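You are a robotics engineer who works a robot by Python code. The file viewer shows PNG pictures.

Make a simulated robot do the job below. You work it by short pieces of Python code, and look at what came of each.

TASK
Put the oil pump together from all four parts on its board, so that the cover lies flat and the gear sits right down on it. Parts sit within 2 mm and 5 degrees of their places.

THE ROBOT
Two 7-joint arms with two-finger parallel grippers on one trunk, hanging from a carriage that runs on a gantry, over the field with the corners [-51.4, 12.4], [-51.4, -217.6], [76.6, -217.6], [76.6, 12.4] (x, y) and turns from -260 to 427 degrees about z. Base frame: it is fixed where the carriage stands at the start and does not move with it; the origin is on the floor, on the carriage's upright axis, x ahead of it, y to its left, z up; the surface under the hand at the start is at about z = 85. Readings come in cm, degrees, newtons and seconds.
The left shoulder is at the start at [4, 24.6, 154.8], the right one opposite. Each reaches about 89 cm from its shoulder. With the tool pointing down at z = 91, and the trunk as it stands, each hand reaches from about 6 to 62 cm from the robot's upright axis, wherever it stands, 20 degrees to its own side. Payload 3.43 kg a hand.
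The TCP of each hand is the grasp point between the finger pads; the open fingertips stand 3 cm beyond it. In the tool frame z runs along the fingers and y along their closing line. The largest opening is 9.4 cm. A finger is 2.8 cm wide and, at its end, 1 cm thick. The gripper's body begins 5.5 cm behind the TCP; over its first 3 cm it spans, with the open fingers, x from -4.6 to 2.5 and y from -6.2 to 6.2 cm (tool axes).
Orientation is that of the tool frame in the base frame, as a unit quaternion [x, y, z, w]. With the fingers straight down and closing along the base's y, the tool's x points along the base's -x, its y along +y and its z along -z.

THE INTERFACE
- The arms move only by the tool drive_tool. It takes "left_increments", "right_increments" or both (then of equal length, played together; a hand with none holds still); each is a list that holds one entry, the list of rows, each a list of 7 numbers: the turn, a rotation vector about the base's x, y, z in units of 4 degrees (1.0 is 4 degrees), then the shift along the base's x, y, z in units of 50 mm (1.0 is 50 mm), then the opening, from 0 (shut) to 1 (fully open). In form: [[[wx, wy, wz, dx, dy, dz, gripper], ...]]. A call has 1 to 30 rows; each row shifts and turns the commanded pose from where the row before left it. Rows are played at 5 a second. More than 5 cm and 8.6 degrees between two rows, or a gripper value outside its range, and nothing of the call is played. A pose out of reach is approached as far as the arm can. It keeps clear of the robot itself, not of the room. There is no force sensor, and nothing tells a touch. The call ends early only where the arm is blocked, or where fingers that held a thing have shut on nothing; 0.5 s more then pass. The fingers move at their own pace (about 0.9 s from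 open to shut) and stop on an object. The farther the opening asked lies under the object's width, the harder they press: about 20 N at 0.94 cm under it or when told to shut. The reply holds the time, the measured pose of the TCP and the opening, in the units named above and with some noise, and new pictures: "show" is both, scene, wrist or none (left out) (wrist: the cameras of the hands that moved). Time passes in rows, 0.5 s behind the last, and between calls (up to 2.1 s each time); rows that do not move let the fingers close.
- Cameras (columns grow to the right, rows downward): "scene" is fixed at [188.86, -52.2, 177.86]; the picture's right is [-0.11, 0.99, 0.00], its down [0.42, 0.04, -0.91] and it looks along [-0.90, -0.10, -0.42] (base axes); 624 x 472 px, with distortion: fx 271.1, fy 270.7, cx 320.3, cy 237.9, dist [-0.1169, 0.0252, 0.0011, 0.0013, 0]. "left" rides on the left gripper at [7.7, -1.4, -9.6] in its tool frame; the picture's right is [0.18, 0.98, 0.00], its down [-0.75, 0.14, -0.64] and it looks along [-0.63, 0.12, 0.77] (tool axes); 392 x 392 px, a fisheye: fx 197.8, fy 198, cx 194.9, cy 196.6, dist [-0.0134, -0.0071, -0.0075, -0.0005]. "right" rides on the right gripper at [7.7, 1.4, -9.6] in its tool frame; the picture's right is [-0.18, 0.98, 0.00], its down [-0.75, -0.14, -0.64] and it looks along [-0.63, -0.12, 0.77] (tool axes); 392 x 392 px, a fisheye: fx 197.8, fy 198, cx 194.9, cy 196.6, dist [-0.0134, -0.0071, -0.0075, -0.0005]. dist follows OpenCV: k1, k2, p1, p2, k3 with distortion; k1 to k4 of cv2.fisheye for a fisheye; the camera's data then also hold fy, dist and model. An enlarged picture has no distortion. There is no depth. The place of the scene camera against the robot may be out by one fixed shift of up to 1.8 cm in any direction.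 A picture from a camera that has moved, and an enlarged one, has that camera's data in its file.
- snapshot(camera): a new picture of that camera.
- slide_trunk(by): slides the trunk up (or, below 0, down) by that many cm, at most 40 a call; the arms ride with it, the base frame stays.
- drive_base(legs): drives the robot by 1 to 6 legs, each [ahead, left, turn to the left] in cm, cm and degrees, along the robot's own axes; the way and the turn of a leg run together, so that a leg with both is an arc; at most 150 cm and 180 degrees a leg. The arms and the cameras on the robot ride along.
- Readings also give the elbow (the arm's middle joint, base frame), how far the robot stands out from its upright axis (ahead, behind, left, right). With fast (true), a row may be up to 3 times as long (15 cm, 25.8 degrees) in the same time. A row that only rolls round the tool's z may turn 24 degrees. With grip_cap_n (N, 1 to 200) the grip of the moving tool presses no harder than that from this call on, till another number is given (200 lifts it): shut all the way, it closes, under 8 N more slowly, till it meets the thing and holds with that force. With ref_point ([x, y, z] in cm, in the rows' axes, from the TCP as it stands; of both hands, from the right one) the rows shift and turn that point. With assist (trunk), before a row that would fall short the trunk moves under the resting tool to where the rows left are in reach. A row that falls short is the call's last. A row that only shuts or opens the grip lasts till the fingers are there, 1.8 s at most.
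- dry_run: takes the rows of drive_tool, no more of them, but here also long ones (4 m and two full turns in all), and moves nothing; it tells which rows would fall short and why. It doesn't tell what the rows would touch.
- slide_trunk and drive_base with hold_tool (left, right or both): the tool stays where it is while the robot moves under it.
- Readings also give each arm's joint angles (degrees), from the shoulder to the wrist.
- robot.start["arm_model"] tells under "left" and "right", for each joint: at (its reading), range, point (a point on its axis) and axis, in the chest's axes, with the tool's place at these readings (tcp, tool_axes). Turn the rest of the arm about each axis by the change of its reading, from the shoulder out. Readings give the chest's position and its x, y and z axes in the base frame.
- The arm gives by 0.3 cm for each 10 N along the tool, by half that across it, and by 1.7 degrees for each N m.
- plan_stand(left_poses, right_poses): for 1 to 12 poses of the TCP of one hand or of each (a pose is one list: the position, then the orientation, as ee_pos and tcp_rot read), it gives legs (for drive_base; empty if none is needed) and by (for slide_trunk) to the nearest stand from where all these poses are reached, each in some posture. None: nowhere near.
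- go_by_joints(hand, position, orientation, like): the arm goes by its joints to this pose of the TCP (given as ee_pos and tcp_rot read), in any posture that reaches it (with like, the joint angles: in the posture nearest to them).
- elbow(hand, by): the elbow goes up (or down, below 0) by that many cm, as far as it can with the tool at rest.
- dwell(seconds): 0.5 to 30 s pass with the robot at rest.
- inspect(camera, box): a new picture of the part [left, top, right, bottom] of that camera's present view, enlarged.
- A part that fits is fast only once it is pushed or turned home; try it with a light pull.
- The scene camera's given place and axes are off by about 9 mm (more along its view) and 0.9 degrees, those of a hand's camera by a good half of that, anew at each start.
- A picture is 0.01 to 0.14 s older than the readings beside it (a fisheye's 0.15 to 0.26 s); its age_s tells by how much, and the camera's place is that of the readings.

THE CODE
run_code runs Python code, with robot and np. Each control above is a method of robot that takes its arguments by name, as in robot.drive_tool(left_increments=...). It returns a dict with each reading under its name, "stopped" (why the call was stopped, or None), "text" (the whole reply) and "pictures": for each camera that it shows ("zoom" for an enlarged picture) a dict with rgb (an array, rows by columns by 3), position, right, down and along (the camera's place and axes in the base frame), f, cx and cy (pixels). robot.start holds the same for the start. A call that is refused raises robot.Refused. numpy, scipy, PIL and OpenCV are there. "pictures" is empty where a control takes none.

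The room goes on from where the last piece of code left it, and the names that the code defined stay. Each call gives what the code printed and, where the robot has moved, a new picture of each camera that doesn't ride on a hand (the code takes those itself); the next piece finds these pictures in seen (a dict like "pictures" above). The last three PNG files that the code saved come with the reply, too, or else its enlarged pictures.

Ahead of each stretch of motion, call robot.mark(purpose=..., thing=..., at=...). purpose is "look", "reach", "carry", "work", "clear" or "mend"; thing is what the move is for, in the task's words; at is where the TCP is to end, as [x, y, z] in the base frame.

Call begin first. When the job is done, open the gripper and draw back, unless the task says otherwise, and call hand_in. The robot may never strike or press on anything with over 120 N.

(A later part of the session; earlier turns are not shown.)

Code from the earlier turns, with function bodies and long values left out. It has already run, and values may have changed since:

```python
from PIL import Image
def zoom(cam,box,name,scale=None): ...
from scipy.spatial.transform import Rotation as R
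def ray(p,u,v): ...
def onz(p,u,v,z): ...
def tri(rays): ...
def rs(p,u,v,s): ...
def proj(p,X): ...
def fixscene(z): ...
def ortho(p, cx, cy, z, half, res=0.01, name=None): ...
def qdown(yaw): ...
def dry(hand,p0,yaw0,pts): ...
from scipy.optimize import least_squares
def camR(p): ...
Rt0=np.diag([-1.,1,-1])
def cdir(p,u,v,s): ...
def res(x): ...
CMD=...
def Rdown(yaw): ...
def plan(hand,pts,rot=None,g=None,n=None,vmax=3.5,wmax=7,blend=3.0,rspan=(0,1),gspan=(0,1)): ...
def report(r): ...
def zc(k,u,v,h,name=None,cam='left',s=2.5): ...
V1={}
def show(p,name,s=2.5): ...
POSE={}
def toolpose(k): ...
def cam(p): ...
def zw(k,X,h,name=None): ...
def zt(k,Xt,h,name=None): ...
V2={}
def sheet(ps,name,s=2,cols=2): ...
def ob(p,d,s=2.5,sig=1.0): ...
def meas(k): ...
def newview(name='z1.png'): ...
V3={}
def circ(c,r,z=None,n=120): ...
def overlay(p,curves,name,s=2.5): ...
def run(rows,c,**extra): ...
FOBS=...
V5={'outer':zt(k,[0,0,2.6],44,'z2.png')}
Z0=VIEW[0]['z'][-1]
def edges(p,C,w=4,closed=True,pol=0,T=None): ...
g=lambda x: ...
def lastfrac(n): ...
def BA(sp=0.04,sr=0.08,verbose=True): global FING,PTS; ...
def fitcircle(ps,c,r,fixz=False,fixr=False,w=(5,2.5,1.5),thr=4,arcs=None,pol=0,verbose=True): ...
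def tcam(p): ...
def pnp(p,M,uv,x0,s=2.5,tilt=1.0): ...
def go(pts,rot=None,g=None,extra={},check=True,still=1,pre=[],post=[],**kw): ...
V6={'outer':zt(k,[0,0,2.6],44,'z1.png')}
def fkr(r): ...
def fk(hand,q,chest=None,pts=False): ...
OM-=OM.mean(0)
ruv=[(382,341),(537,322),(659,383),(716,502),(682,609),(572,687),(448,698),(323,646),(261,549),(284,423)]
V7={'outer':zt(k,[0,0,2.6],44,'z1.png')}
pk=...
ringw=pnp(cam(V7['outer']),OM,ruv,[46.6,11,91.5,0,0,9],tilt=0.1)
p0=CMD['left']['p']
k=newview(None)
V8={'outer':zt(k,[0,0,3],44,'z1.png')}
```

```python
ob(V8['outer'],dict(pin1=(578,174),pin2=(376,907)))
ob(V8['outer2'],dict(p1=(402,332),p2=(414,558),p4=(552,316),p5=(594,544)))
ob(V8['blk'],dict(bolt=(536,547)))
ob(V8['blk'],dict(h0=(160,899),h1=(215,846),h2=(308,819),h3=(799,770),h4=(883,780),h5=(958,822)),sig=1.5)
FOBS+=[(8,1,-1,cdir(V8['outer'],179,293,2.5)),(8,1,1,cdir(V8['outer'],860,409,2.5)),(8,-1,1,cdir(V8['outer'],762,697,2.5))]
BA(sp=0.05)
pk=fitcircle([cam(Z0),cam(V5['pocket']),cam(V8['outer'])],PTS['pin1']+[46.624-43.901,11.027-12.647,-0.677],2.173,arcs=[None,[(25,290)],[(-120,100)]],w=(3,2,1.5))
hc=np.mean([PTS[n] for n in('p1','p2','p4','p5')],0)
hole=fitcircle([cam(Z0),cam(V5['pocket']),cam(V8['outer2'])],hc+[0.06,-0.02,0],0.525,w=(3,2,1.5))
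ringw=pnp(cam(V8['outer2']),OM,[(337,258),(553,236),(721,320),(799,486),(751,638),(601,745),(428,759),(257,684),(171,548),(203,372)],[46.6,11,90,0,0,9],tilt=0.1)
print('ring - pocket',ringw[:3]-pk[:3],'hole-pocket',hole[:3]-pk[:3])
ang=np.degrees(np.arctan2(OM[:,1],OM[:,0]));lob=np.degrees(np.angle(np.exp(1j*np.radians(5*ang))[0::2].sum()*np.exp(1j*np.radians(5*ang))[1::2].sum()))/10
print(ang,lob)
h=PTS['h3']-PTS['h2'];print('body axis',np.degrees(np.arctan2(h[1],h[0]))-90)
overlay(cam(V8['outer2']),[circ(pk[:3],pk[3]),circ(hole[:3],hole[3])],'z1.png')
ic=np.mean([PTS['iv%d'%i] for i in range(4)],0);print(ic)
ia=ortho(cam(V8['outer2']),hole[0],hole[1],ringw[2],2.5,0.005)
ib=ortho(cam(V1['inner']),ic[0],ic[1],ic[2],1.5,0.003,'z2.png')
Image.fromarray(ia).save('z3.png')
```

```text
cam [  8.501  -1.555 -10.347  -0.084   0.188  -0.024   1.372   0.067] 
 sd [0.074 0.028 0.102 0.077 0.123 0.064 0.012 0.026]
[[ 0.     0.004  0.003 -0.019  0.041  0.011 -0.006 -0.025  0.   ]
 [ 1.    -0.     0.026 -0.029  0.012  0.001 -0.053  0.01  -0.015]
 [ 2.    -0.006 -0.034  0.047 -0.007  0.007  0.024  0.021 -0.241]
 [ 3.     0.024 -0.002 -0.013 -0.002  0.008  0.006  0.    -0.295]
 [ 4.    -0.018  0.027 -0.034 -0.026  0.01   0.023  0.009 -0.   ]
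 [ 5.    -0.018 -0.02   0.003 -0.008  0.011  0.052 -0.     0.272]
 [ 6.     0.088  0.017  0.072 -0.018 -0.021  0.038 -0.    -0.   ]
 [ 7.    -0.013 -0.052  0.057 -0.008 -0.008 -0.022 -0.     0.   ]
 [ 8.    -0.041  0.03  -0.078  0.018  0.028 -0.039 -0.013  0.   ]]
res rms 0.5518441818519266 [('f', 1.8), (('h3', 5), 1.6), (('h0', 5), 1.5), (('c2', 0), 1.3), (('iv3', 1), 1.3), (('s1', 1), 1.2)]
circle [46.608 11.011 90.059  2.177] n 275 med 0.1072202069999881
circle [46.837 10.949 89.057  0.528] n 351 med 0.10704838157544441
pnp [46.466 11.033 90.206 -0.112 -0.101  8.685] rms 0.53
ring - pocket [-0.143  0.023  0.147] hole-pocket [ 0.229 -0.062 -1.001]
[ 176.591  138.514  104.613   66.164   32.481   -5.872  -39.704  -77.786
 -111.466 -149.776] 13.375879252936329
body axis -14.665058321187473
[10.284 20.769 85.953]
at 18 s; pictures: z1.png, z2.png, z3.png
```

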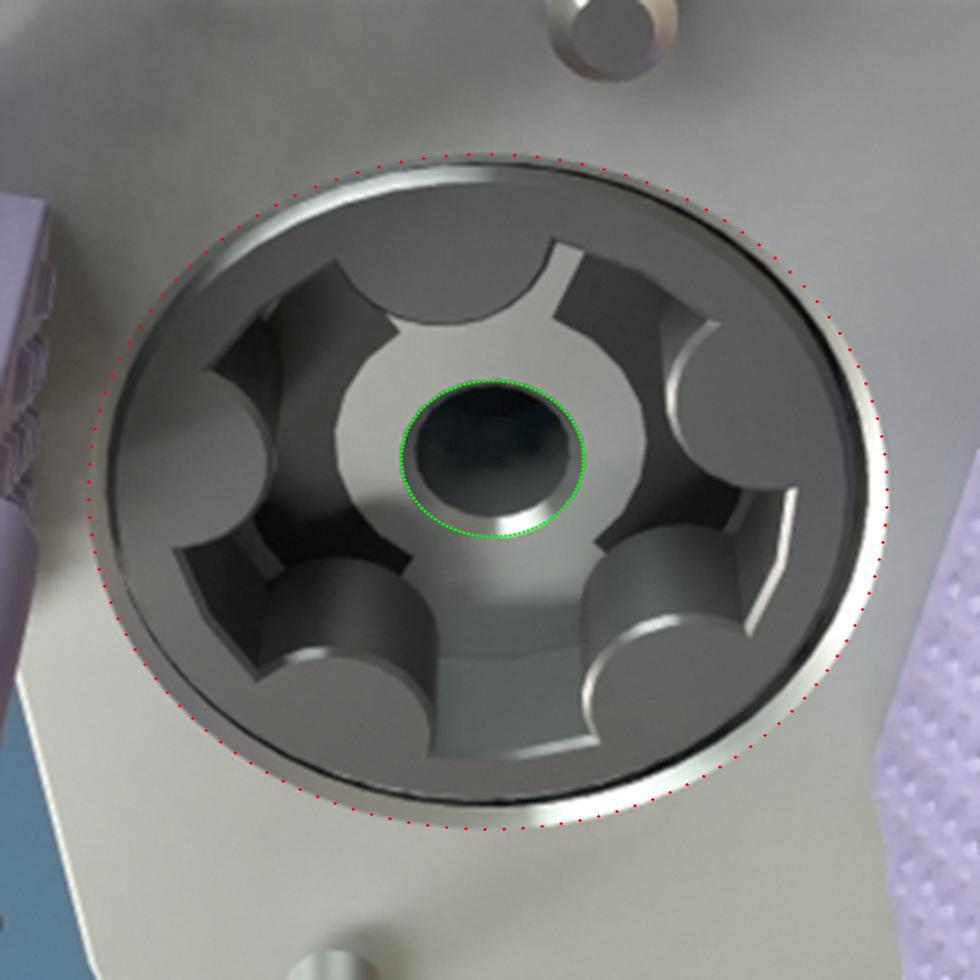

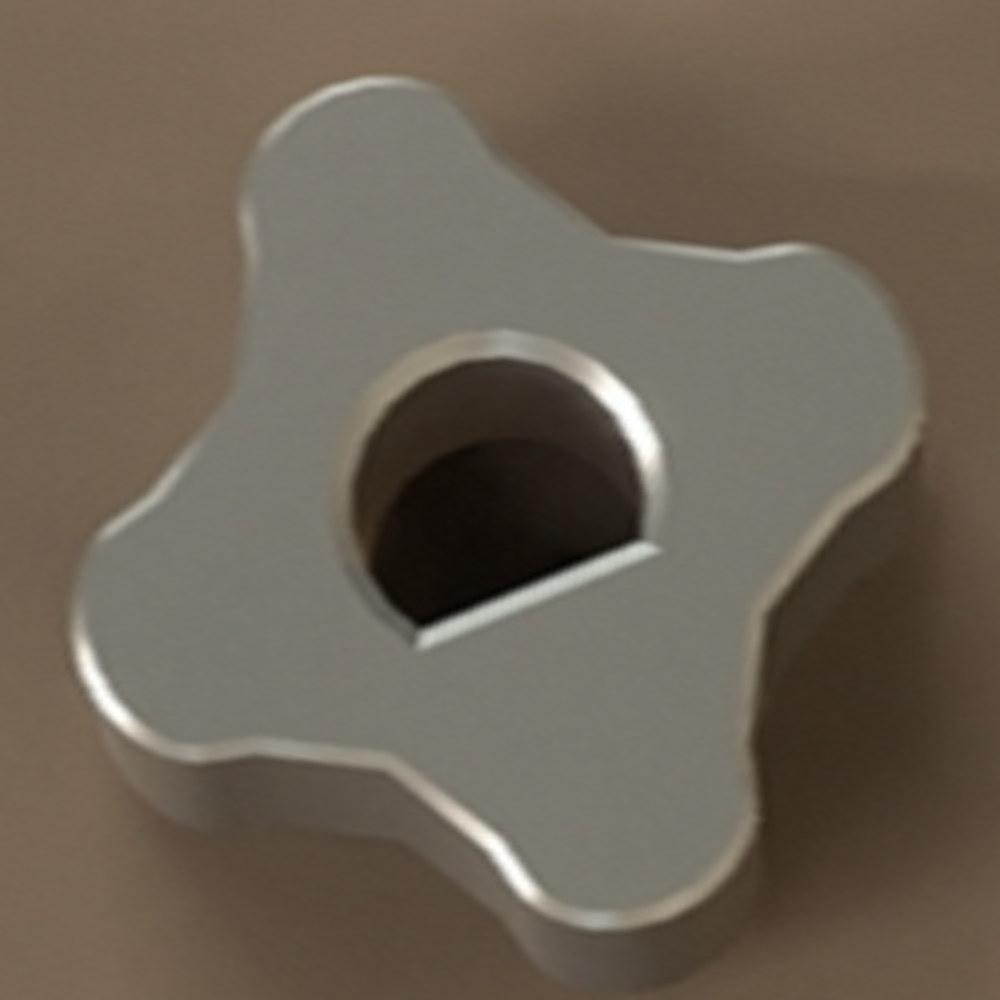

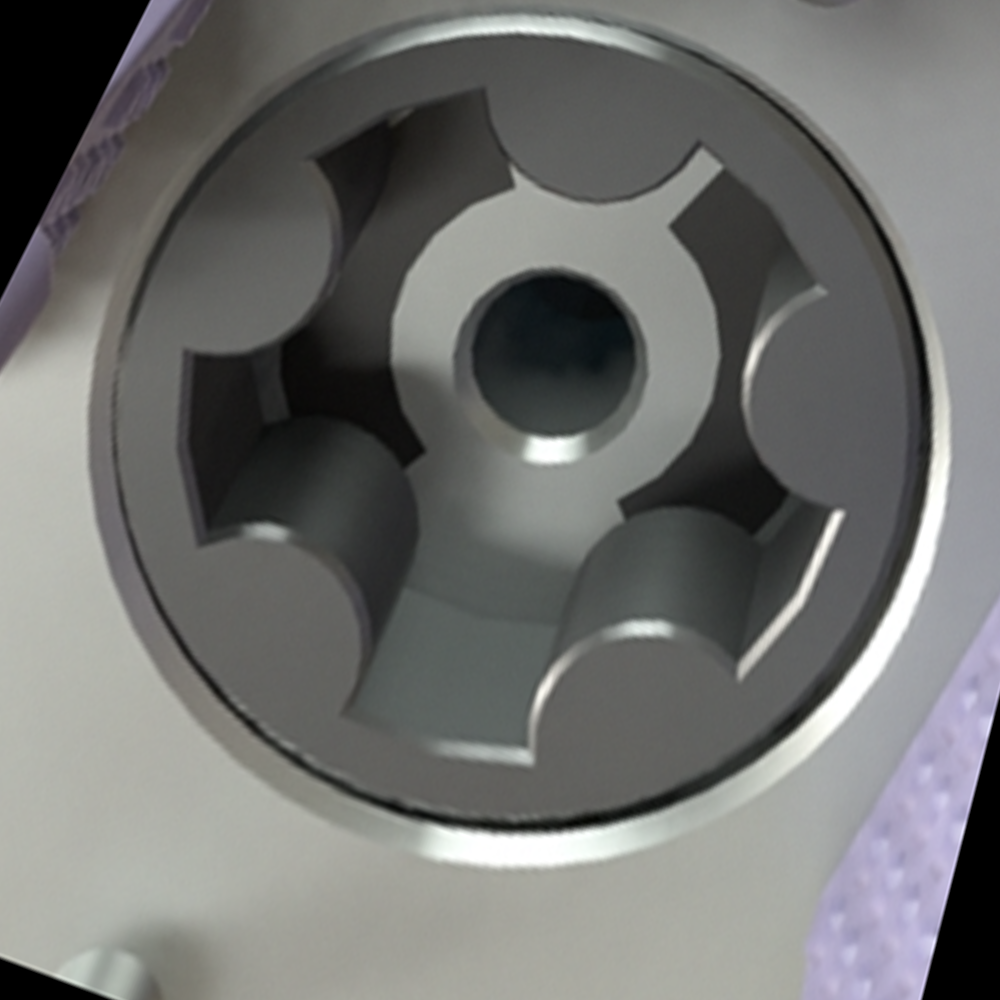

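```python
def arc(c,r,z,a0,a1,n):
    a=np.radians(np.linspace(a0,a1,n))
    return np.stack([c[0]+r*np.cos(a),c[1]+r*np.sin(a),np.full(n,z)],1),np.stack([-np.sin(a),np.cos(a),0*a],1)
def seg(a,b,n,m=0.12):
    a=np.array(a,float);b=np.array(b,float);t=np.linspace(m,1-m,n)[:,None]
    return a+(b-a)*t,np.tile((b-a)/np.linalg.norm(b-a),(n,1))
def cat(L): return np.concatenate([l[0] for l in L]),np.concatenate([l[1] for l in L])
def place(CT,x):
    Rm=R.from_rotvec([x[4],x[5],0],degrees=True)*R.from_euler('z',x[3],degrees=True) if len(x)>4 else R.from_euler('z',x[3],degrees=True)
    return Rm.apply(CT[0])+x[:3],Rm.apply(CT[1])
def U(a): return np.array([np.cos(np.radians(a)),np.sin(np.radians(a))])
def efit(model,x0,sig,w=(3,2,1.2,1.0),thr=1.5,name=None,verbose=True):
    # model(x) -> list of (picture, (points, tangents))
    x0=np.array(x0,float);sig=np.array(sig,float);x=x0.copy()
    for wi in w:
        E=[]
        for p,(C,T) in model(x):
            q,n,g=edges(p,C,wi,T=T);E.append((q,n,g>thr))
        def f(y):
            e=np.concatenate([((proj(p,C)-q)*n).sum(1)[m] for (p,(C,T)),(q,n,m) in zip(model(y),E)])/0.3
            return np.r_[np.sign(e)*np.sqrt(np.log1p(e*e)),(y-x0)/sig]
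        s=least_squares(f,x,x_scale=np.minimum(sig,1));x=s.x
    if verbose: print('fit',x,'\n  sd',np.sqrt(np.diag(np.linalg.inv(s.jac.T@s.jac))),'n',sum(e[2].sum() for e in E),'/',sum(len(e[2]) for e in E),'med',(0.3*np.median(np.abs(s.fun))).round(3))
    if name:
        ims=[overlay(p,[C],None) for p,(C,T) in model(x)]
        if len(ims)==1: Image.fromarray(ims[0]).save(name)
        else: sheet(ims,name)
    return x
def ringtop(Rl,rl,Ro,lobes=range(5),outer=(0,357)):
    L=[arc(Rl*U(72*i),rl,0,72*i+110,72*i+250,18) for i in lobes]
    if outer: L.append(arc((0,0),Ro,0,outer[0],outer[1],int((outer[1]-outer[0])/3)))
    return cat(L)
oc=np.mean([PTS['o%d'%i] for i in range(10)],0)
cs=[cam(V1['outer']),cam(V2['outer']),cam(V3['outer'])]
xr=efit(lambda x:[(p,place(ringtop(*x[4:7]),x[:4])) for p in cs],np.r_[oc,13.38,1.73,0.56,1.945],[1,1,1,5,1,1,1],w=(1.5,1.2,1,1),name='z1.png')
c8=cam(V8['outer2'])
x8=efit(lambda x:[(c8,place(ringtop(*xr[4:7]),x[:4]))],np.r_[pk[0]-0.05,pk[1]-0.01,pk[2],22.06],[1,1,1,5],w=(2,1.5,1.2,1),name='z2.png')
print(x8[:3]-pk[:3])
def innertop(Rt_,rt,Rv,aa,rh,df,teeth=range(4),holeon=True):
    L=[]
    for i in teeth:
        c=Rt_*U(90*i);L.append(arc(c,rt,0,90*i-aa+5,90*i+aa-5,16))
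        L.append(seg(np.r_[c+rt*U(90*i+aa),0],np.r_[Rv*U(90*i+45),0],8))
        L.append(seg(np.r_[Rv*U(90*i-45),0],np.r_[c+rt*U(90*i-aa),0],8))
    if holeon:
        L.append(arc((0,0),rh,0,60,300,30));L.append(seg((df,-0.38,0),(df,0.38,0),14))
    return cat(L)
cs=[cam(V1['inner']),cam(V2['inner'])]
xi=efit(lambda x:[(p,place(innertop(*x[4:]),x[:4])) for p in cs],np.r_[ic,22.3,0.93,0.37,0.82,85,0.5,0.315],[1,1,1,5,1,1,1,10,1,1],w=(3,2,1.2,1,1),name='z3.png')
```

```text
fit [13.166 -3.417 85.971 13.402  1.741  0.559  1.98 ] 
  sd [0.001 0.001 0.001 0.029 0.003 0.002 0.001] n 565 / 627 med 0.182
fit [46.52  11.003 90.127 22.039] 
  sd [0.002 0.001 0.004 0.039] n 183 / 209 med 0.202
[-0.088 -0.008  0.069]
fit [10.282 20.768 85.969 22.49   0.928  0.379  0.83  87.438  0.505  0.329] 
  sd [0.001 0.001 0.002 0.046 0.002 0.001 0.001 0.461 0.001 0.001] n 289 / 344 med 0.179
at 18 s; pictures: z1.png, z2.png, z3.png
```

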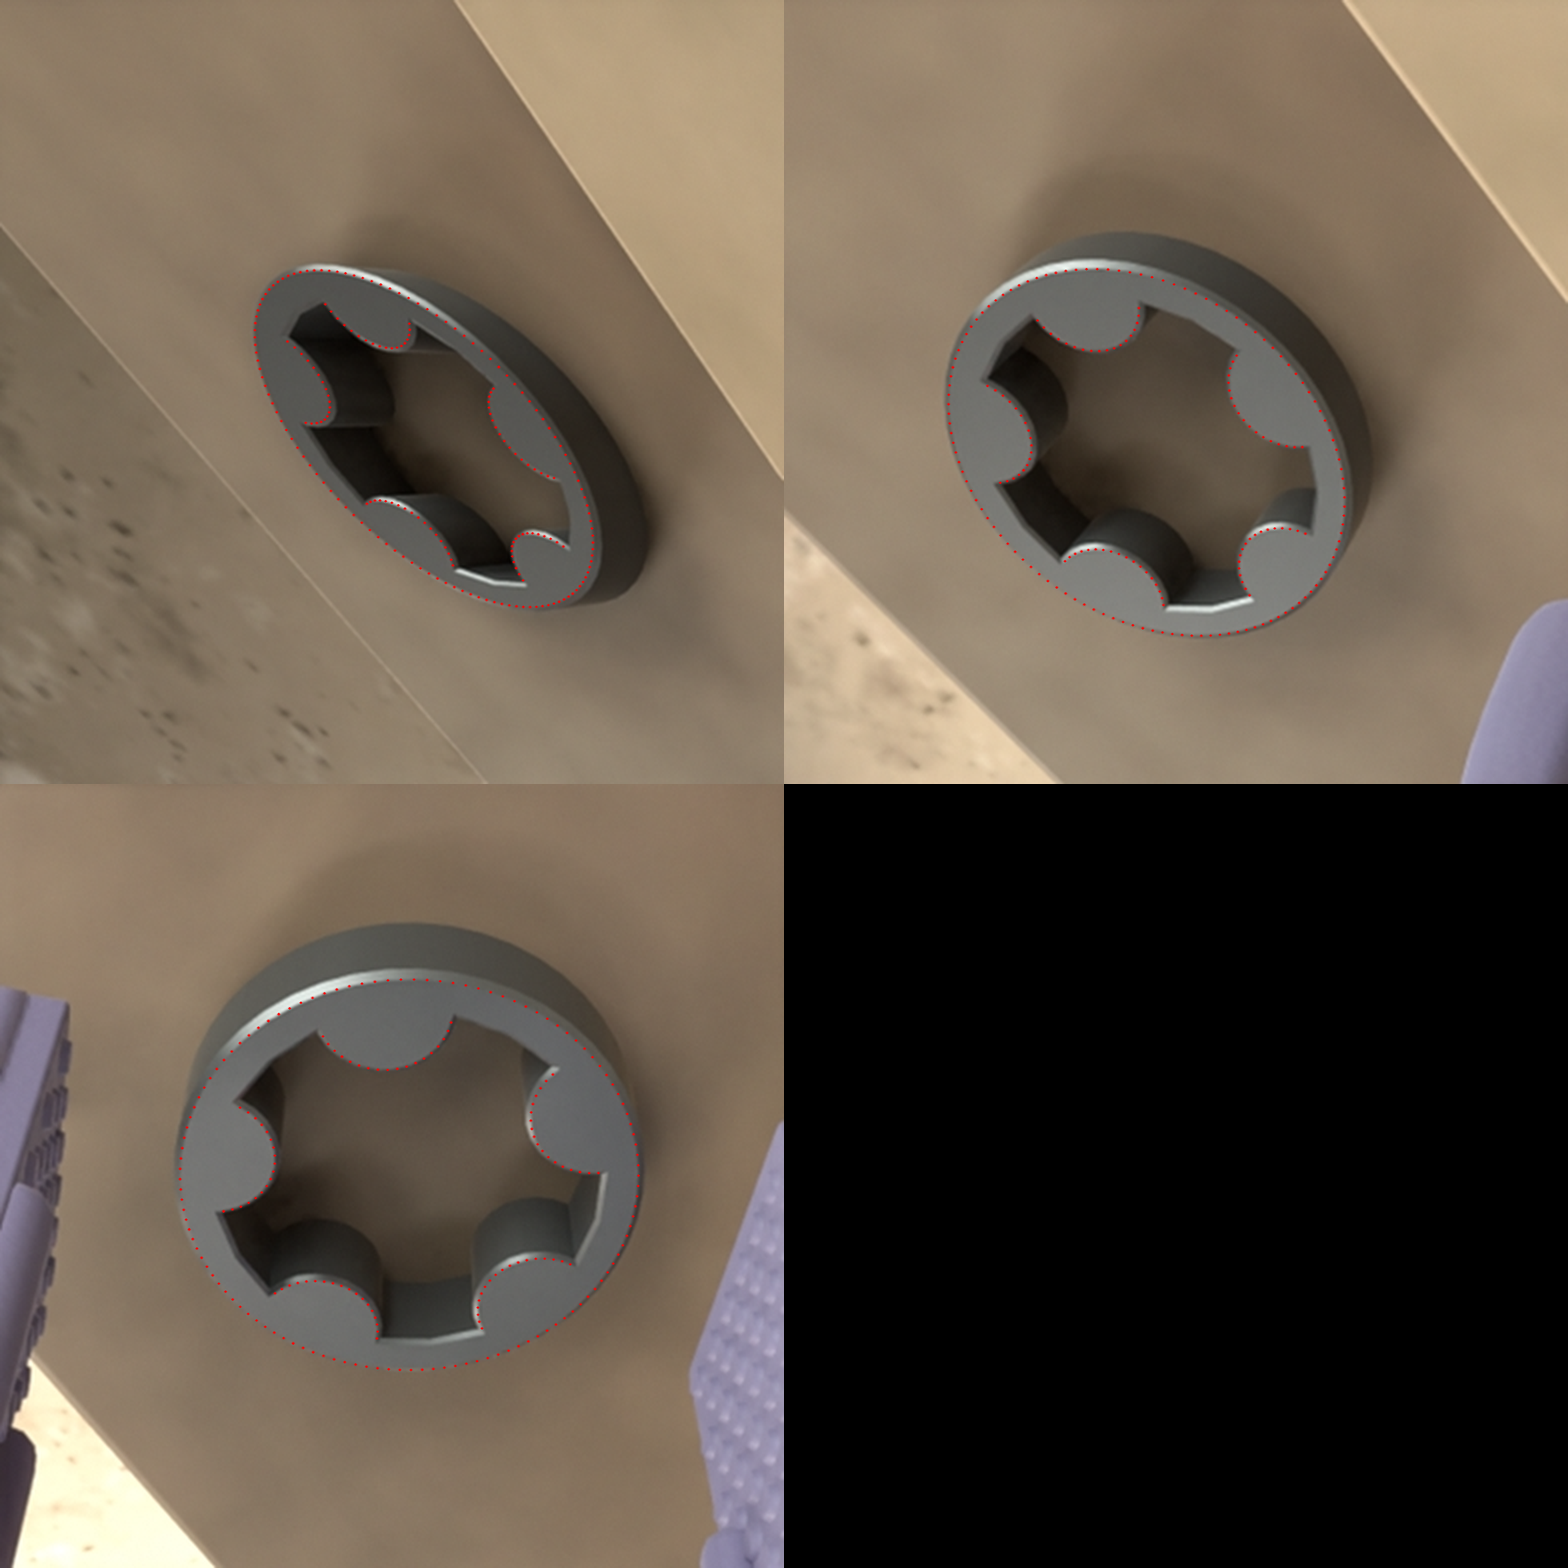

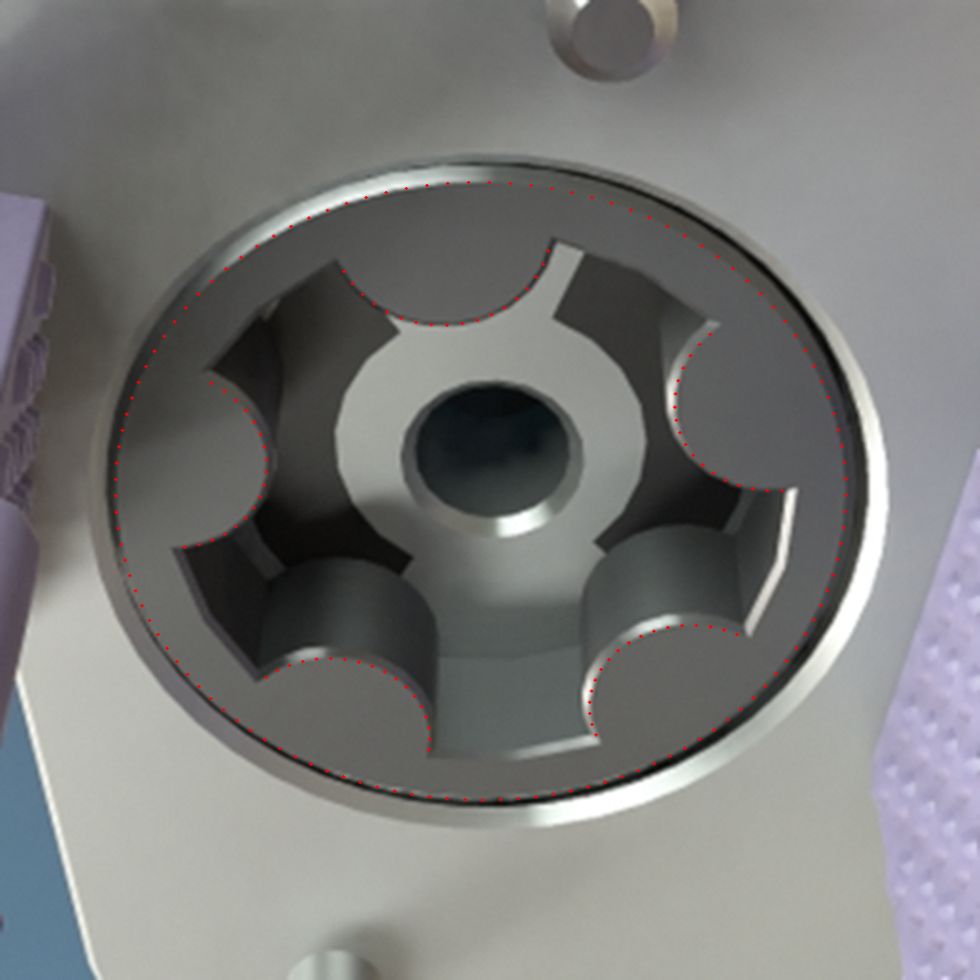

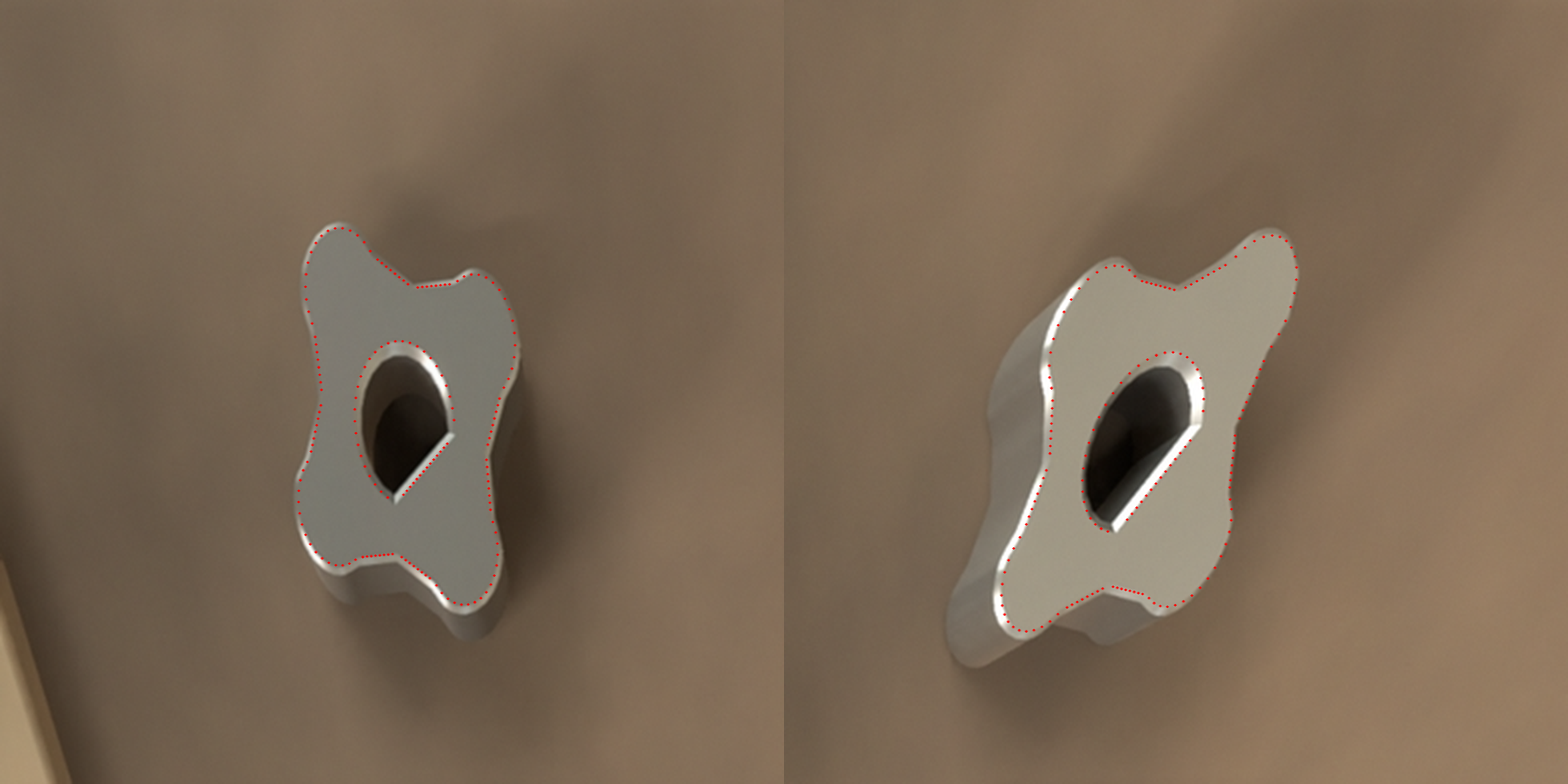

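```python
RINGM=xr[4:7].copy();INM=xi[4:].copy()
C,T=innertop(*INM,holeon=False)
def clearance(x,ring):
    Pw=place((C,T),np.r_[x[0],x[1],0,x[2]])[0][:,:2]
    return np.array([np.linalg.norm(Pw-(ring[:2]+RINGM[0]*U(ring[3]+72*i)),axis=1).min()-RINGM[1] for i in range(5)]+[1.68-np.linalg.norm(Pw-ring[:2],axis=1).max()])
for e in (0.16,0.2,0.24,0.28,0.32): print(e,clearance(np.r_[e*U(-14),-14],np.r_[0,0,0,22]))
for a in (-20,-17,-14,-11): print(a,clearance(np.r_[0.25*U(-14),a],np.r_[0,0,0,22]))
p0=CMD['left']['p']
robot.mark(purpose='reach',thing='inner rotor of the oil pump',at=[10.28,20.77,88.45])
r=go([[p0[0],p0[1],98.5],[xi[0],xi[1],98],[xi[0],xi[1],89.1]],-22.5,0.38,blend=4,rspan=(0.1,0.85),gspan=(0.25,0.7),still=1)
k=newview()
V9={'inner':zw(k,xi[:3],32,'z2.png')}
V9['stand']=zw(k,[24,12.2,87.5],32,'z3.png')
V9['gear']=zw(k,[25.7,16.3,88.5],32)
V9['cover']=zw(k,PTS['ch0'],22)
```

```text
0.16 [0.135 0.073 0.038 0.073 0.135 0.214]
0.2 [0.125 0.1   0.078 0.1   0.125 0.174]
0.24 [0.111 0.128 0.118 0.128 0.111 0.134]
0.28 [0.091 0.157 0.158 0.157 0.091 0.094]
0.32 [0.071 0.188 0.198 0.188 0.071 0.054]
-20 [0.115 0.213 0.137 0.07  0.019 0.125]
-17 [0.13  0.173 0.128 0.102 0.065 0.124]
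-14 [0.106 0.135 0.128 0.135 0.106 0.124]
-11 [0.065 0.102 0.128 0.173 0.13  0.124]
# 9 t 22.6 stopped None 
 cmd [10.282 20.768 89.1  ] ee [10.24, 20.63, 89.13] fk [10.089 20.656 89.081] rot err [-0.141 -0.016 -0.082] w 3.47 q [-46.6, 5.4, -11.4, 105.6, 8.6, -58.6, -18.2]
at 23 s; pictures: scene, z1.png, z2.png, z3.png
```

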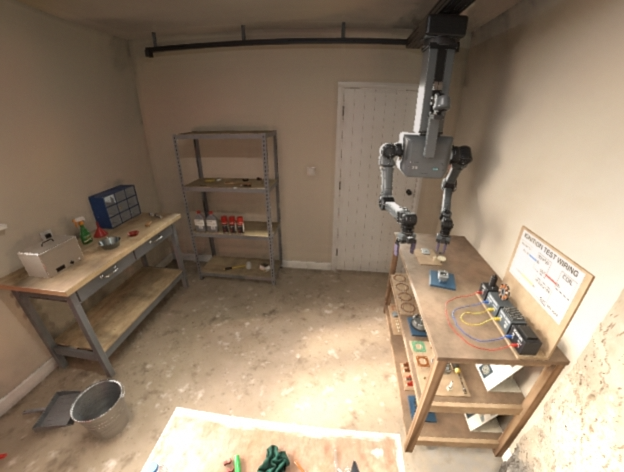

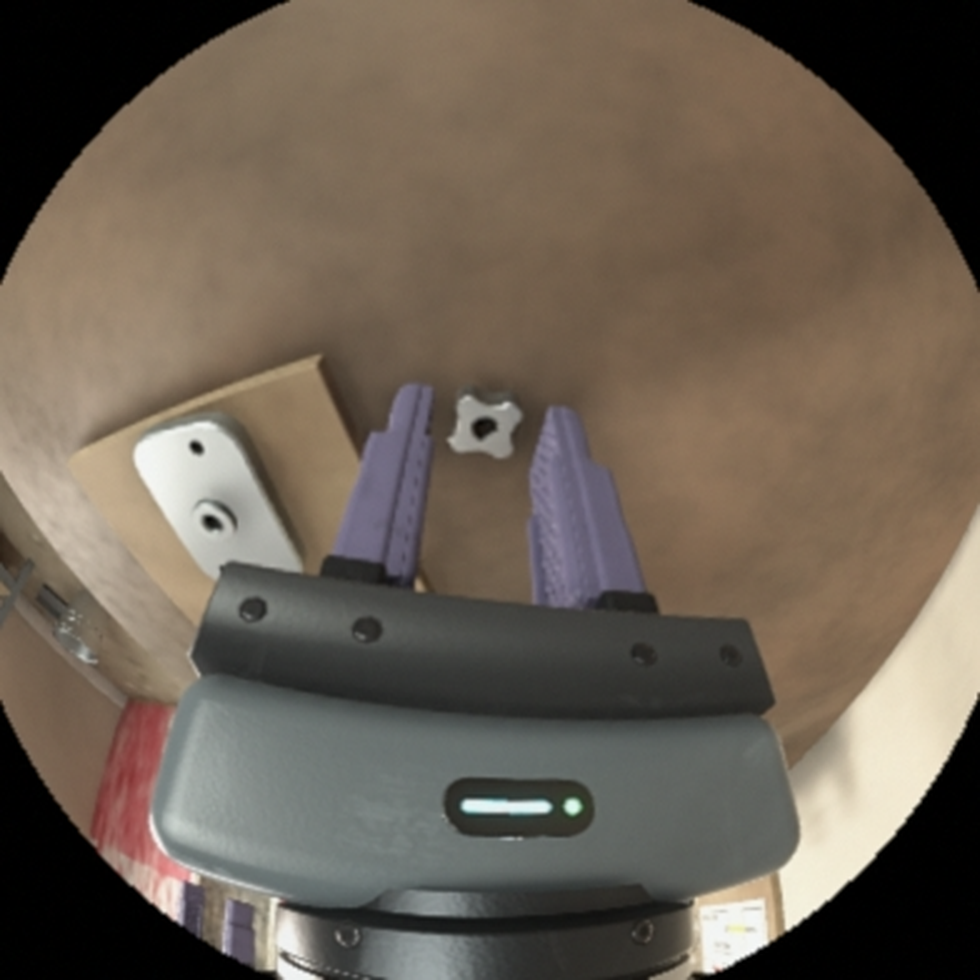

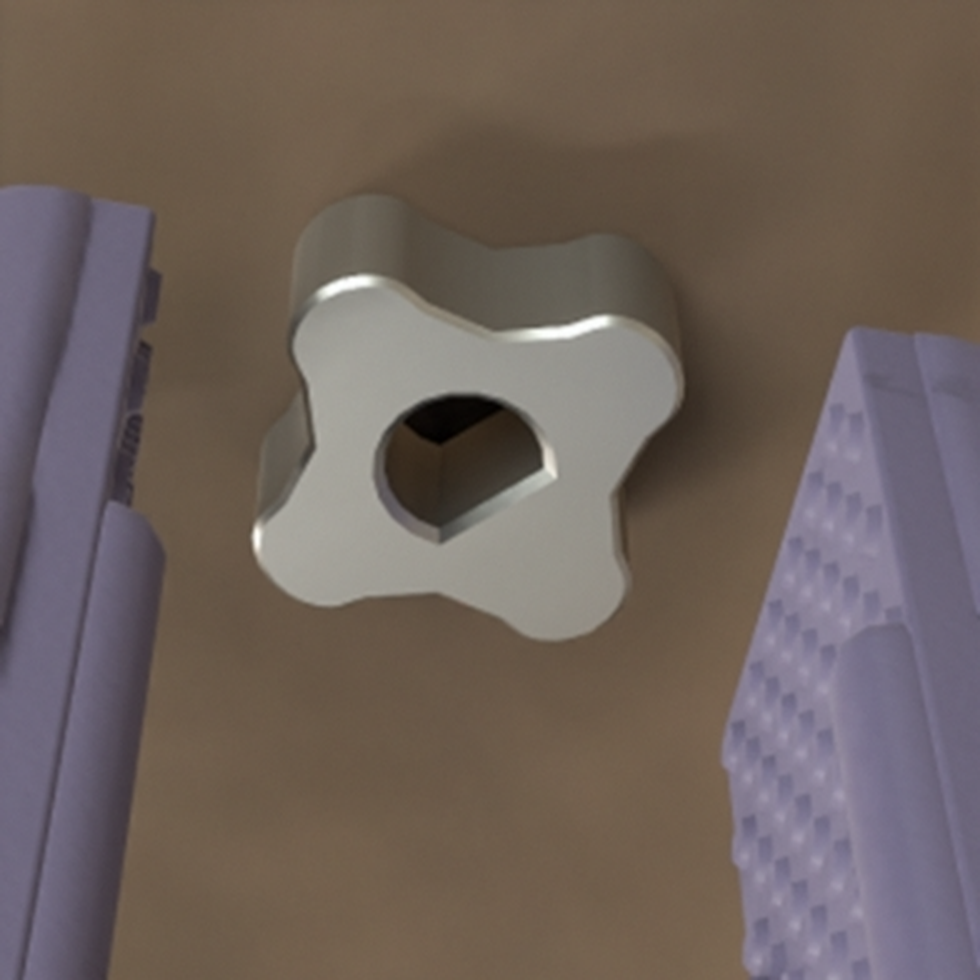

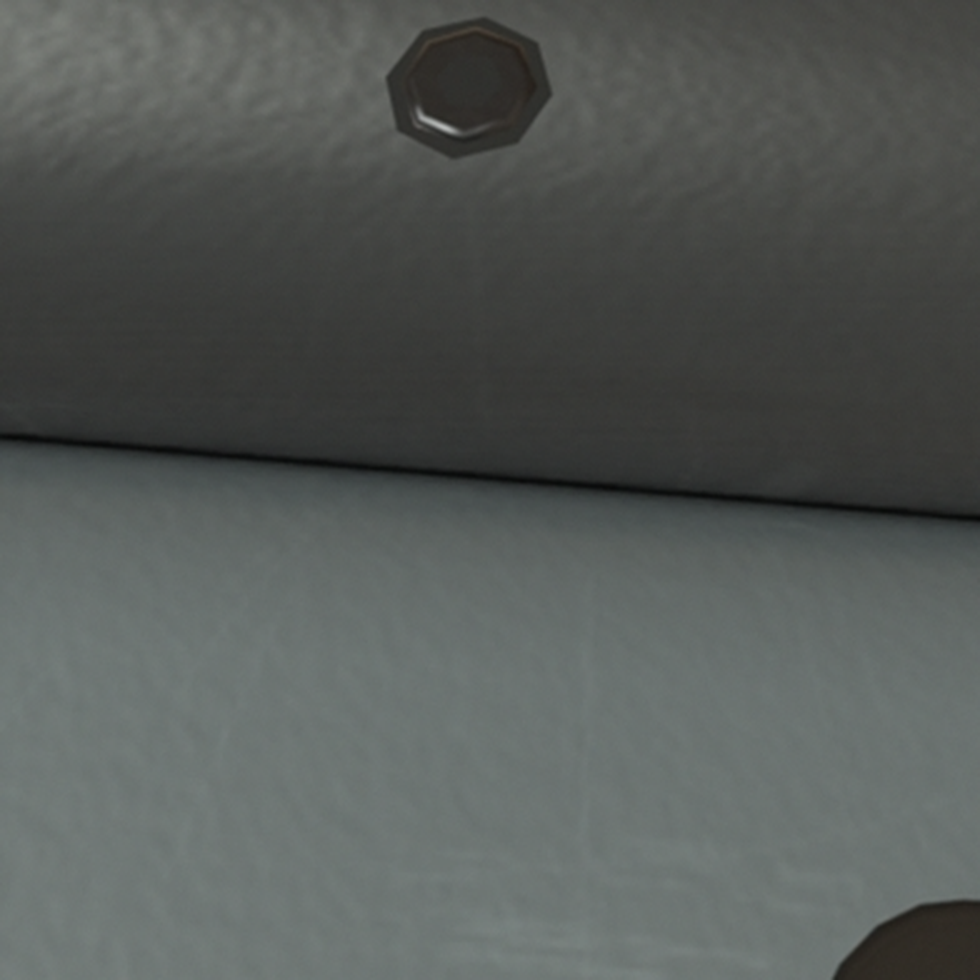

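```python
V9['cv1']=zw(9,PTS['ch1'],22)
V9['cv']=zw(9,(PTS['ch1']+PTS['ch0'])/2,30,'z1.png')
c9=cam(V9['inner'])
IM=np.array([np.r_[INM[2]*U(a),0] for a in(135,45,-45,-135)]+[[INM[5],0.385,0],[INM[5],-0.385,0]])
x=pnp(c9,IM,[(494,338),(610,492),(438,591),(317,446),(558,476),(440,545)],np.r_[xi[:3],0,0,22.5],tilt=0.1)
x9=efit(lambda x:[(c9,place(innertop(*INM),x[:4]))],np.r_[x[:3],x[5]],[1,1,1,5],w=(1.5,1.2,1),name='z2.png')
t,Rt=toolpose(9);print(Rt0@Rt.T@(x9[:3]-t))
```

```text
pnp [10.16  20.659 85.757 -0.041 -0.019 22.4  ] rms 0.47
fit [10.205 20.643 85.706 22.225] 
  sd [0.005 0.001 0.007 0.055] n 166 / 172 med 0.11
[ 0.109  0.04  -3.375]
at 23 s; pictures: z1.png, z2.png
```

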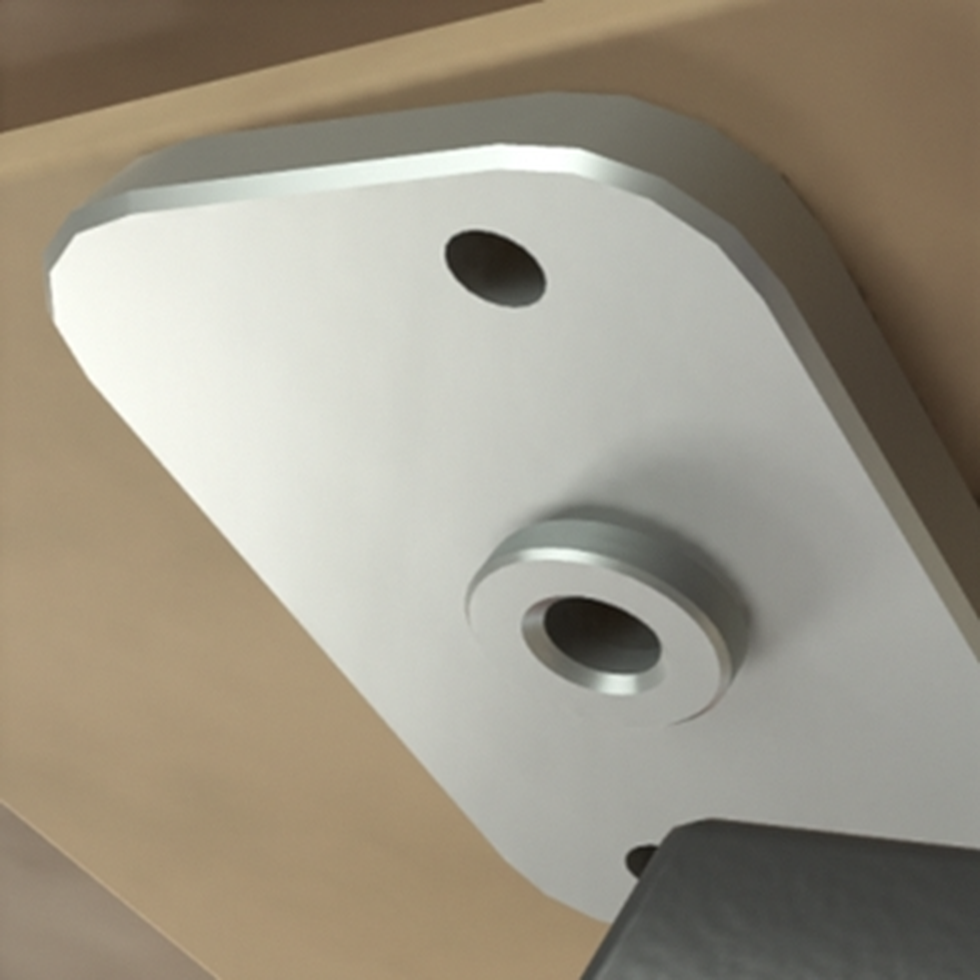

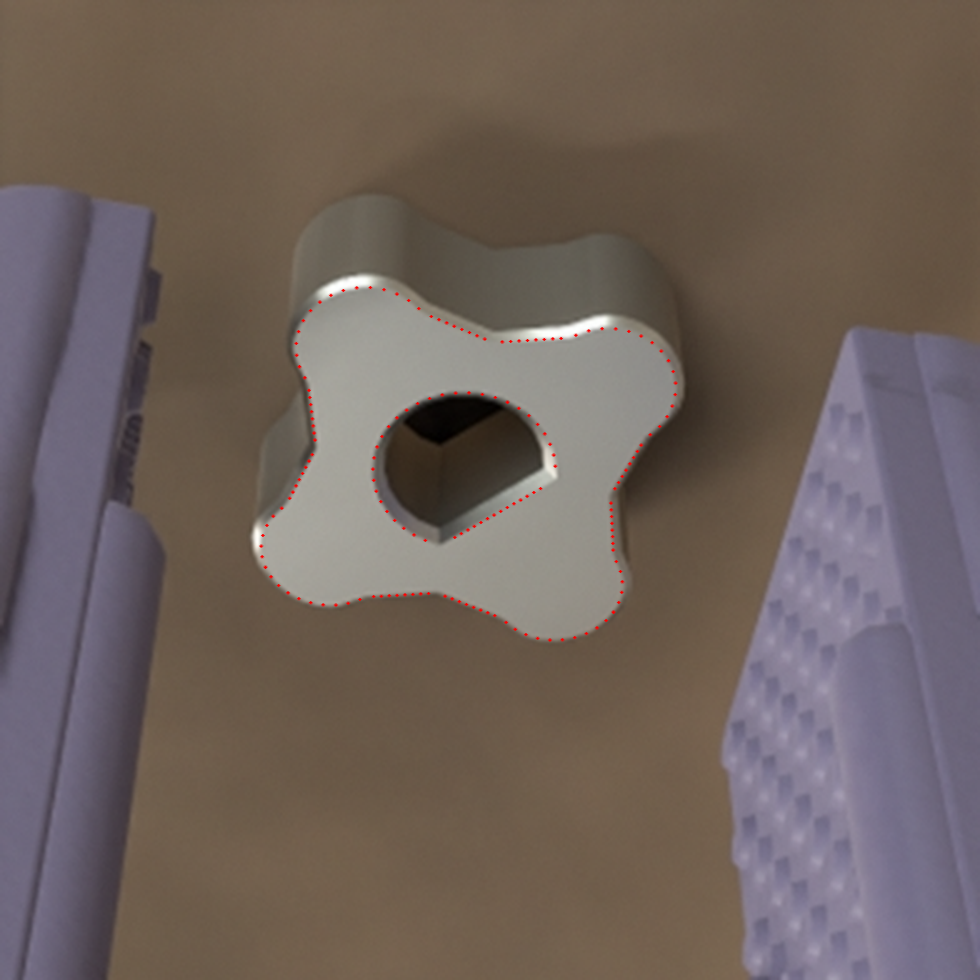

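```python
ob(V9['inner'],dict(iv0=(494,338),iv1=(610,492),iv2=(438,591),iv3=(317,446),id0=(558,476),id1=(440,545)),sig=1.5)
ob(V9['cv'],dict(ch1=(495,268),ch0=(593,645)))
FOBS+=[(9,1,-1,cdir(V9['inner'],156,208,2.5)),(9,1,1,cdir(V9['inner'],850,326,2.5)),(9,-1,1,cdir(V9['inner'],721,745,2.5))]
BA(sp=0.06)
ic=np.mean([PTS['iv%d'%i] for i in range(4)],0);print(ic,PTS['ch0'],PTS['ch1'],PTS['ch2'],PTS['sb0'])
c9=cam(V9['inner'])
x9=efit(lambda x:[(c9,place(innertop(*x[4:]),x[:4]))],np.r_[ic,22.3,INM],[1,1,1e-4,5,1,1,1,10,1,1],w=(1.5,1.2,1))
INM=x9[4:].copy()
t,Rt=toolpose(9);d=x9[:3]-t;print(d,Rt0@Rt.T@d)
```

```text
cam [  8.49   -1.555 -10.3    -0.092   0.139  -0.048   1.372   0.059] 
 sd [0.069 0.028 0.097 0.081 0.119 0.063 0.011 0.022]
[[ 0.    -0.011  0.006 -0.022  0.035  0.021 -0.021 -0.036  0.   ]
 [ 1.    -0.019  0.031 -0.051  0.014 -0.001 -0.018  0.005 -0.062]
 [ 2.    -0.019 -0.043  0.016 -0.017 -0.003  0.049  0.02  -0.259]
 [ 3.     0.003 -0.041 -0.022 -0.002  0.009  0.011 -0.    -0.346]
 [ 4.    -0.022  0.005 -0.08  -0.037  0.017  0.011  0.012 -0.   ]
 [ 5.    -0.028 -0.023  0.008 -0.008  0.01   0.052  0.     0.256]
 [ 6.     0.088  0.016  0.073 -0.019 -0.018  0.038 -0.     0.   ]
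 [ 7.    -0.014 -0.054  0.058 -0.005 -0.007 -0.022  0.    -0.   ]
 [ 8.    -0.039  0.028 -0.081  0.016  0.026 -0.039 -0.012  0.   ]
 [ 9.     0.095  0.081  0.122  0.011 -0.009 -0.014  0.009 -0.   ]]
res rms 0.5836502021714531 [('f', 2.7), ('f', 1.7), (('h3', 5), 1.6), (('h0', 5), 1.5), (('iv3', 1), 1.4), (('iv3', 2), 1.2)]
[10.279 20.738 85.841] [11.283  9.495 87.059] [ 8.065 10.636 86.659] [14.278  7.98  86.658] [23.142 11.544 85.759]
fit [10.291 20.728 85.841 22.235  0.926  0.379  0.824 87.508  0.502  0.325] 
  sd [0.001 0.001 0.    0.052 0.002 0.002 0.001 0.514 0.001 0.002] n 167 / 172 med 0.098
[ 0.108 -0.009 -3.362] [ 0.099  0.04  -3.362]
at 23 s; pictures: none, as the robot has not moved
```

```python
p0=CMD['left']['p']
r=go([p0+[0.1,-0.01,-0.82]],None,0.3,n=3,still=0,post=[[0,0,0,0,0,0,0.0]])
k=newview(None)
V10={'inner':zt(k,[0,0,2.6],32,'z1.png')}
V10['cv']=zw(k,(PTS['ch1']+PTS['ch0'])/2,30,'z2.png')
```

```text
# 10 t 23.9 stopped None 
 cmd [10.382 20.758 88.28 ] ee [10.26, 20.7, 88.35] fk [10.201 20.771 88.354] rot err [-0.068 -0.058 -0.08 ] w 2.1 q [-45.8, 5.2, -11.1, 104.0, 8.1, -57.8, -18.0]
at 24 s; pictures: scene, z1.png, z2.png
```

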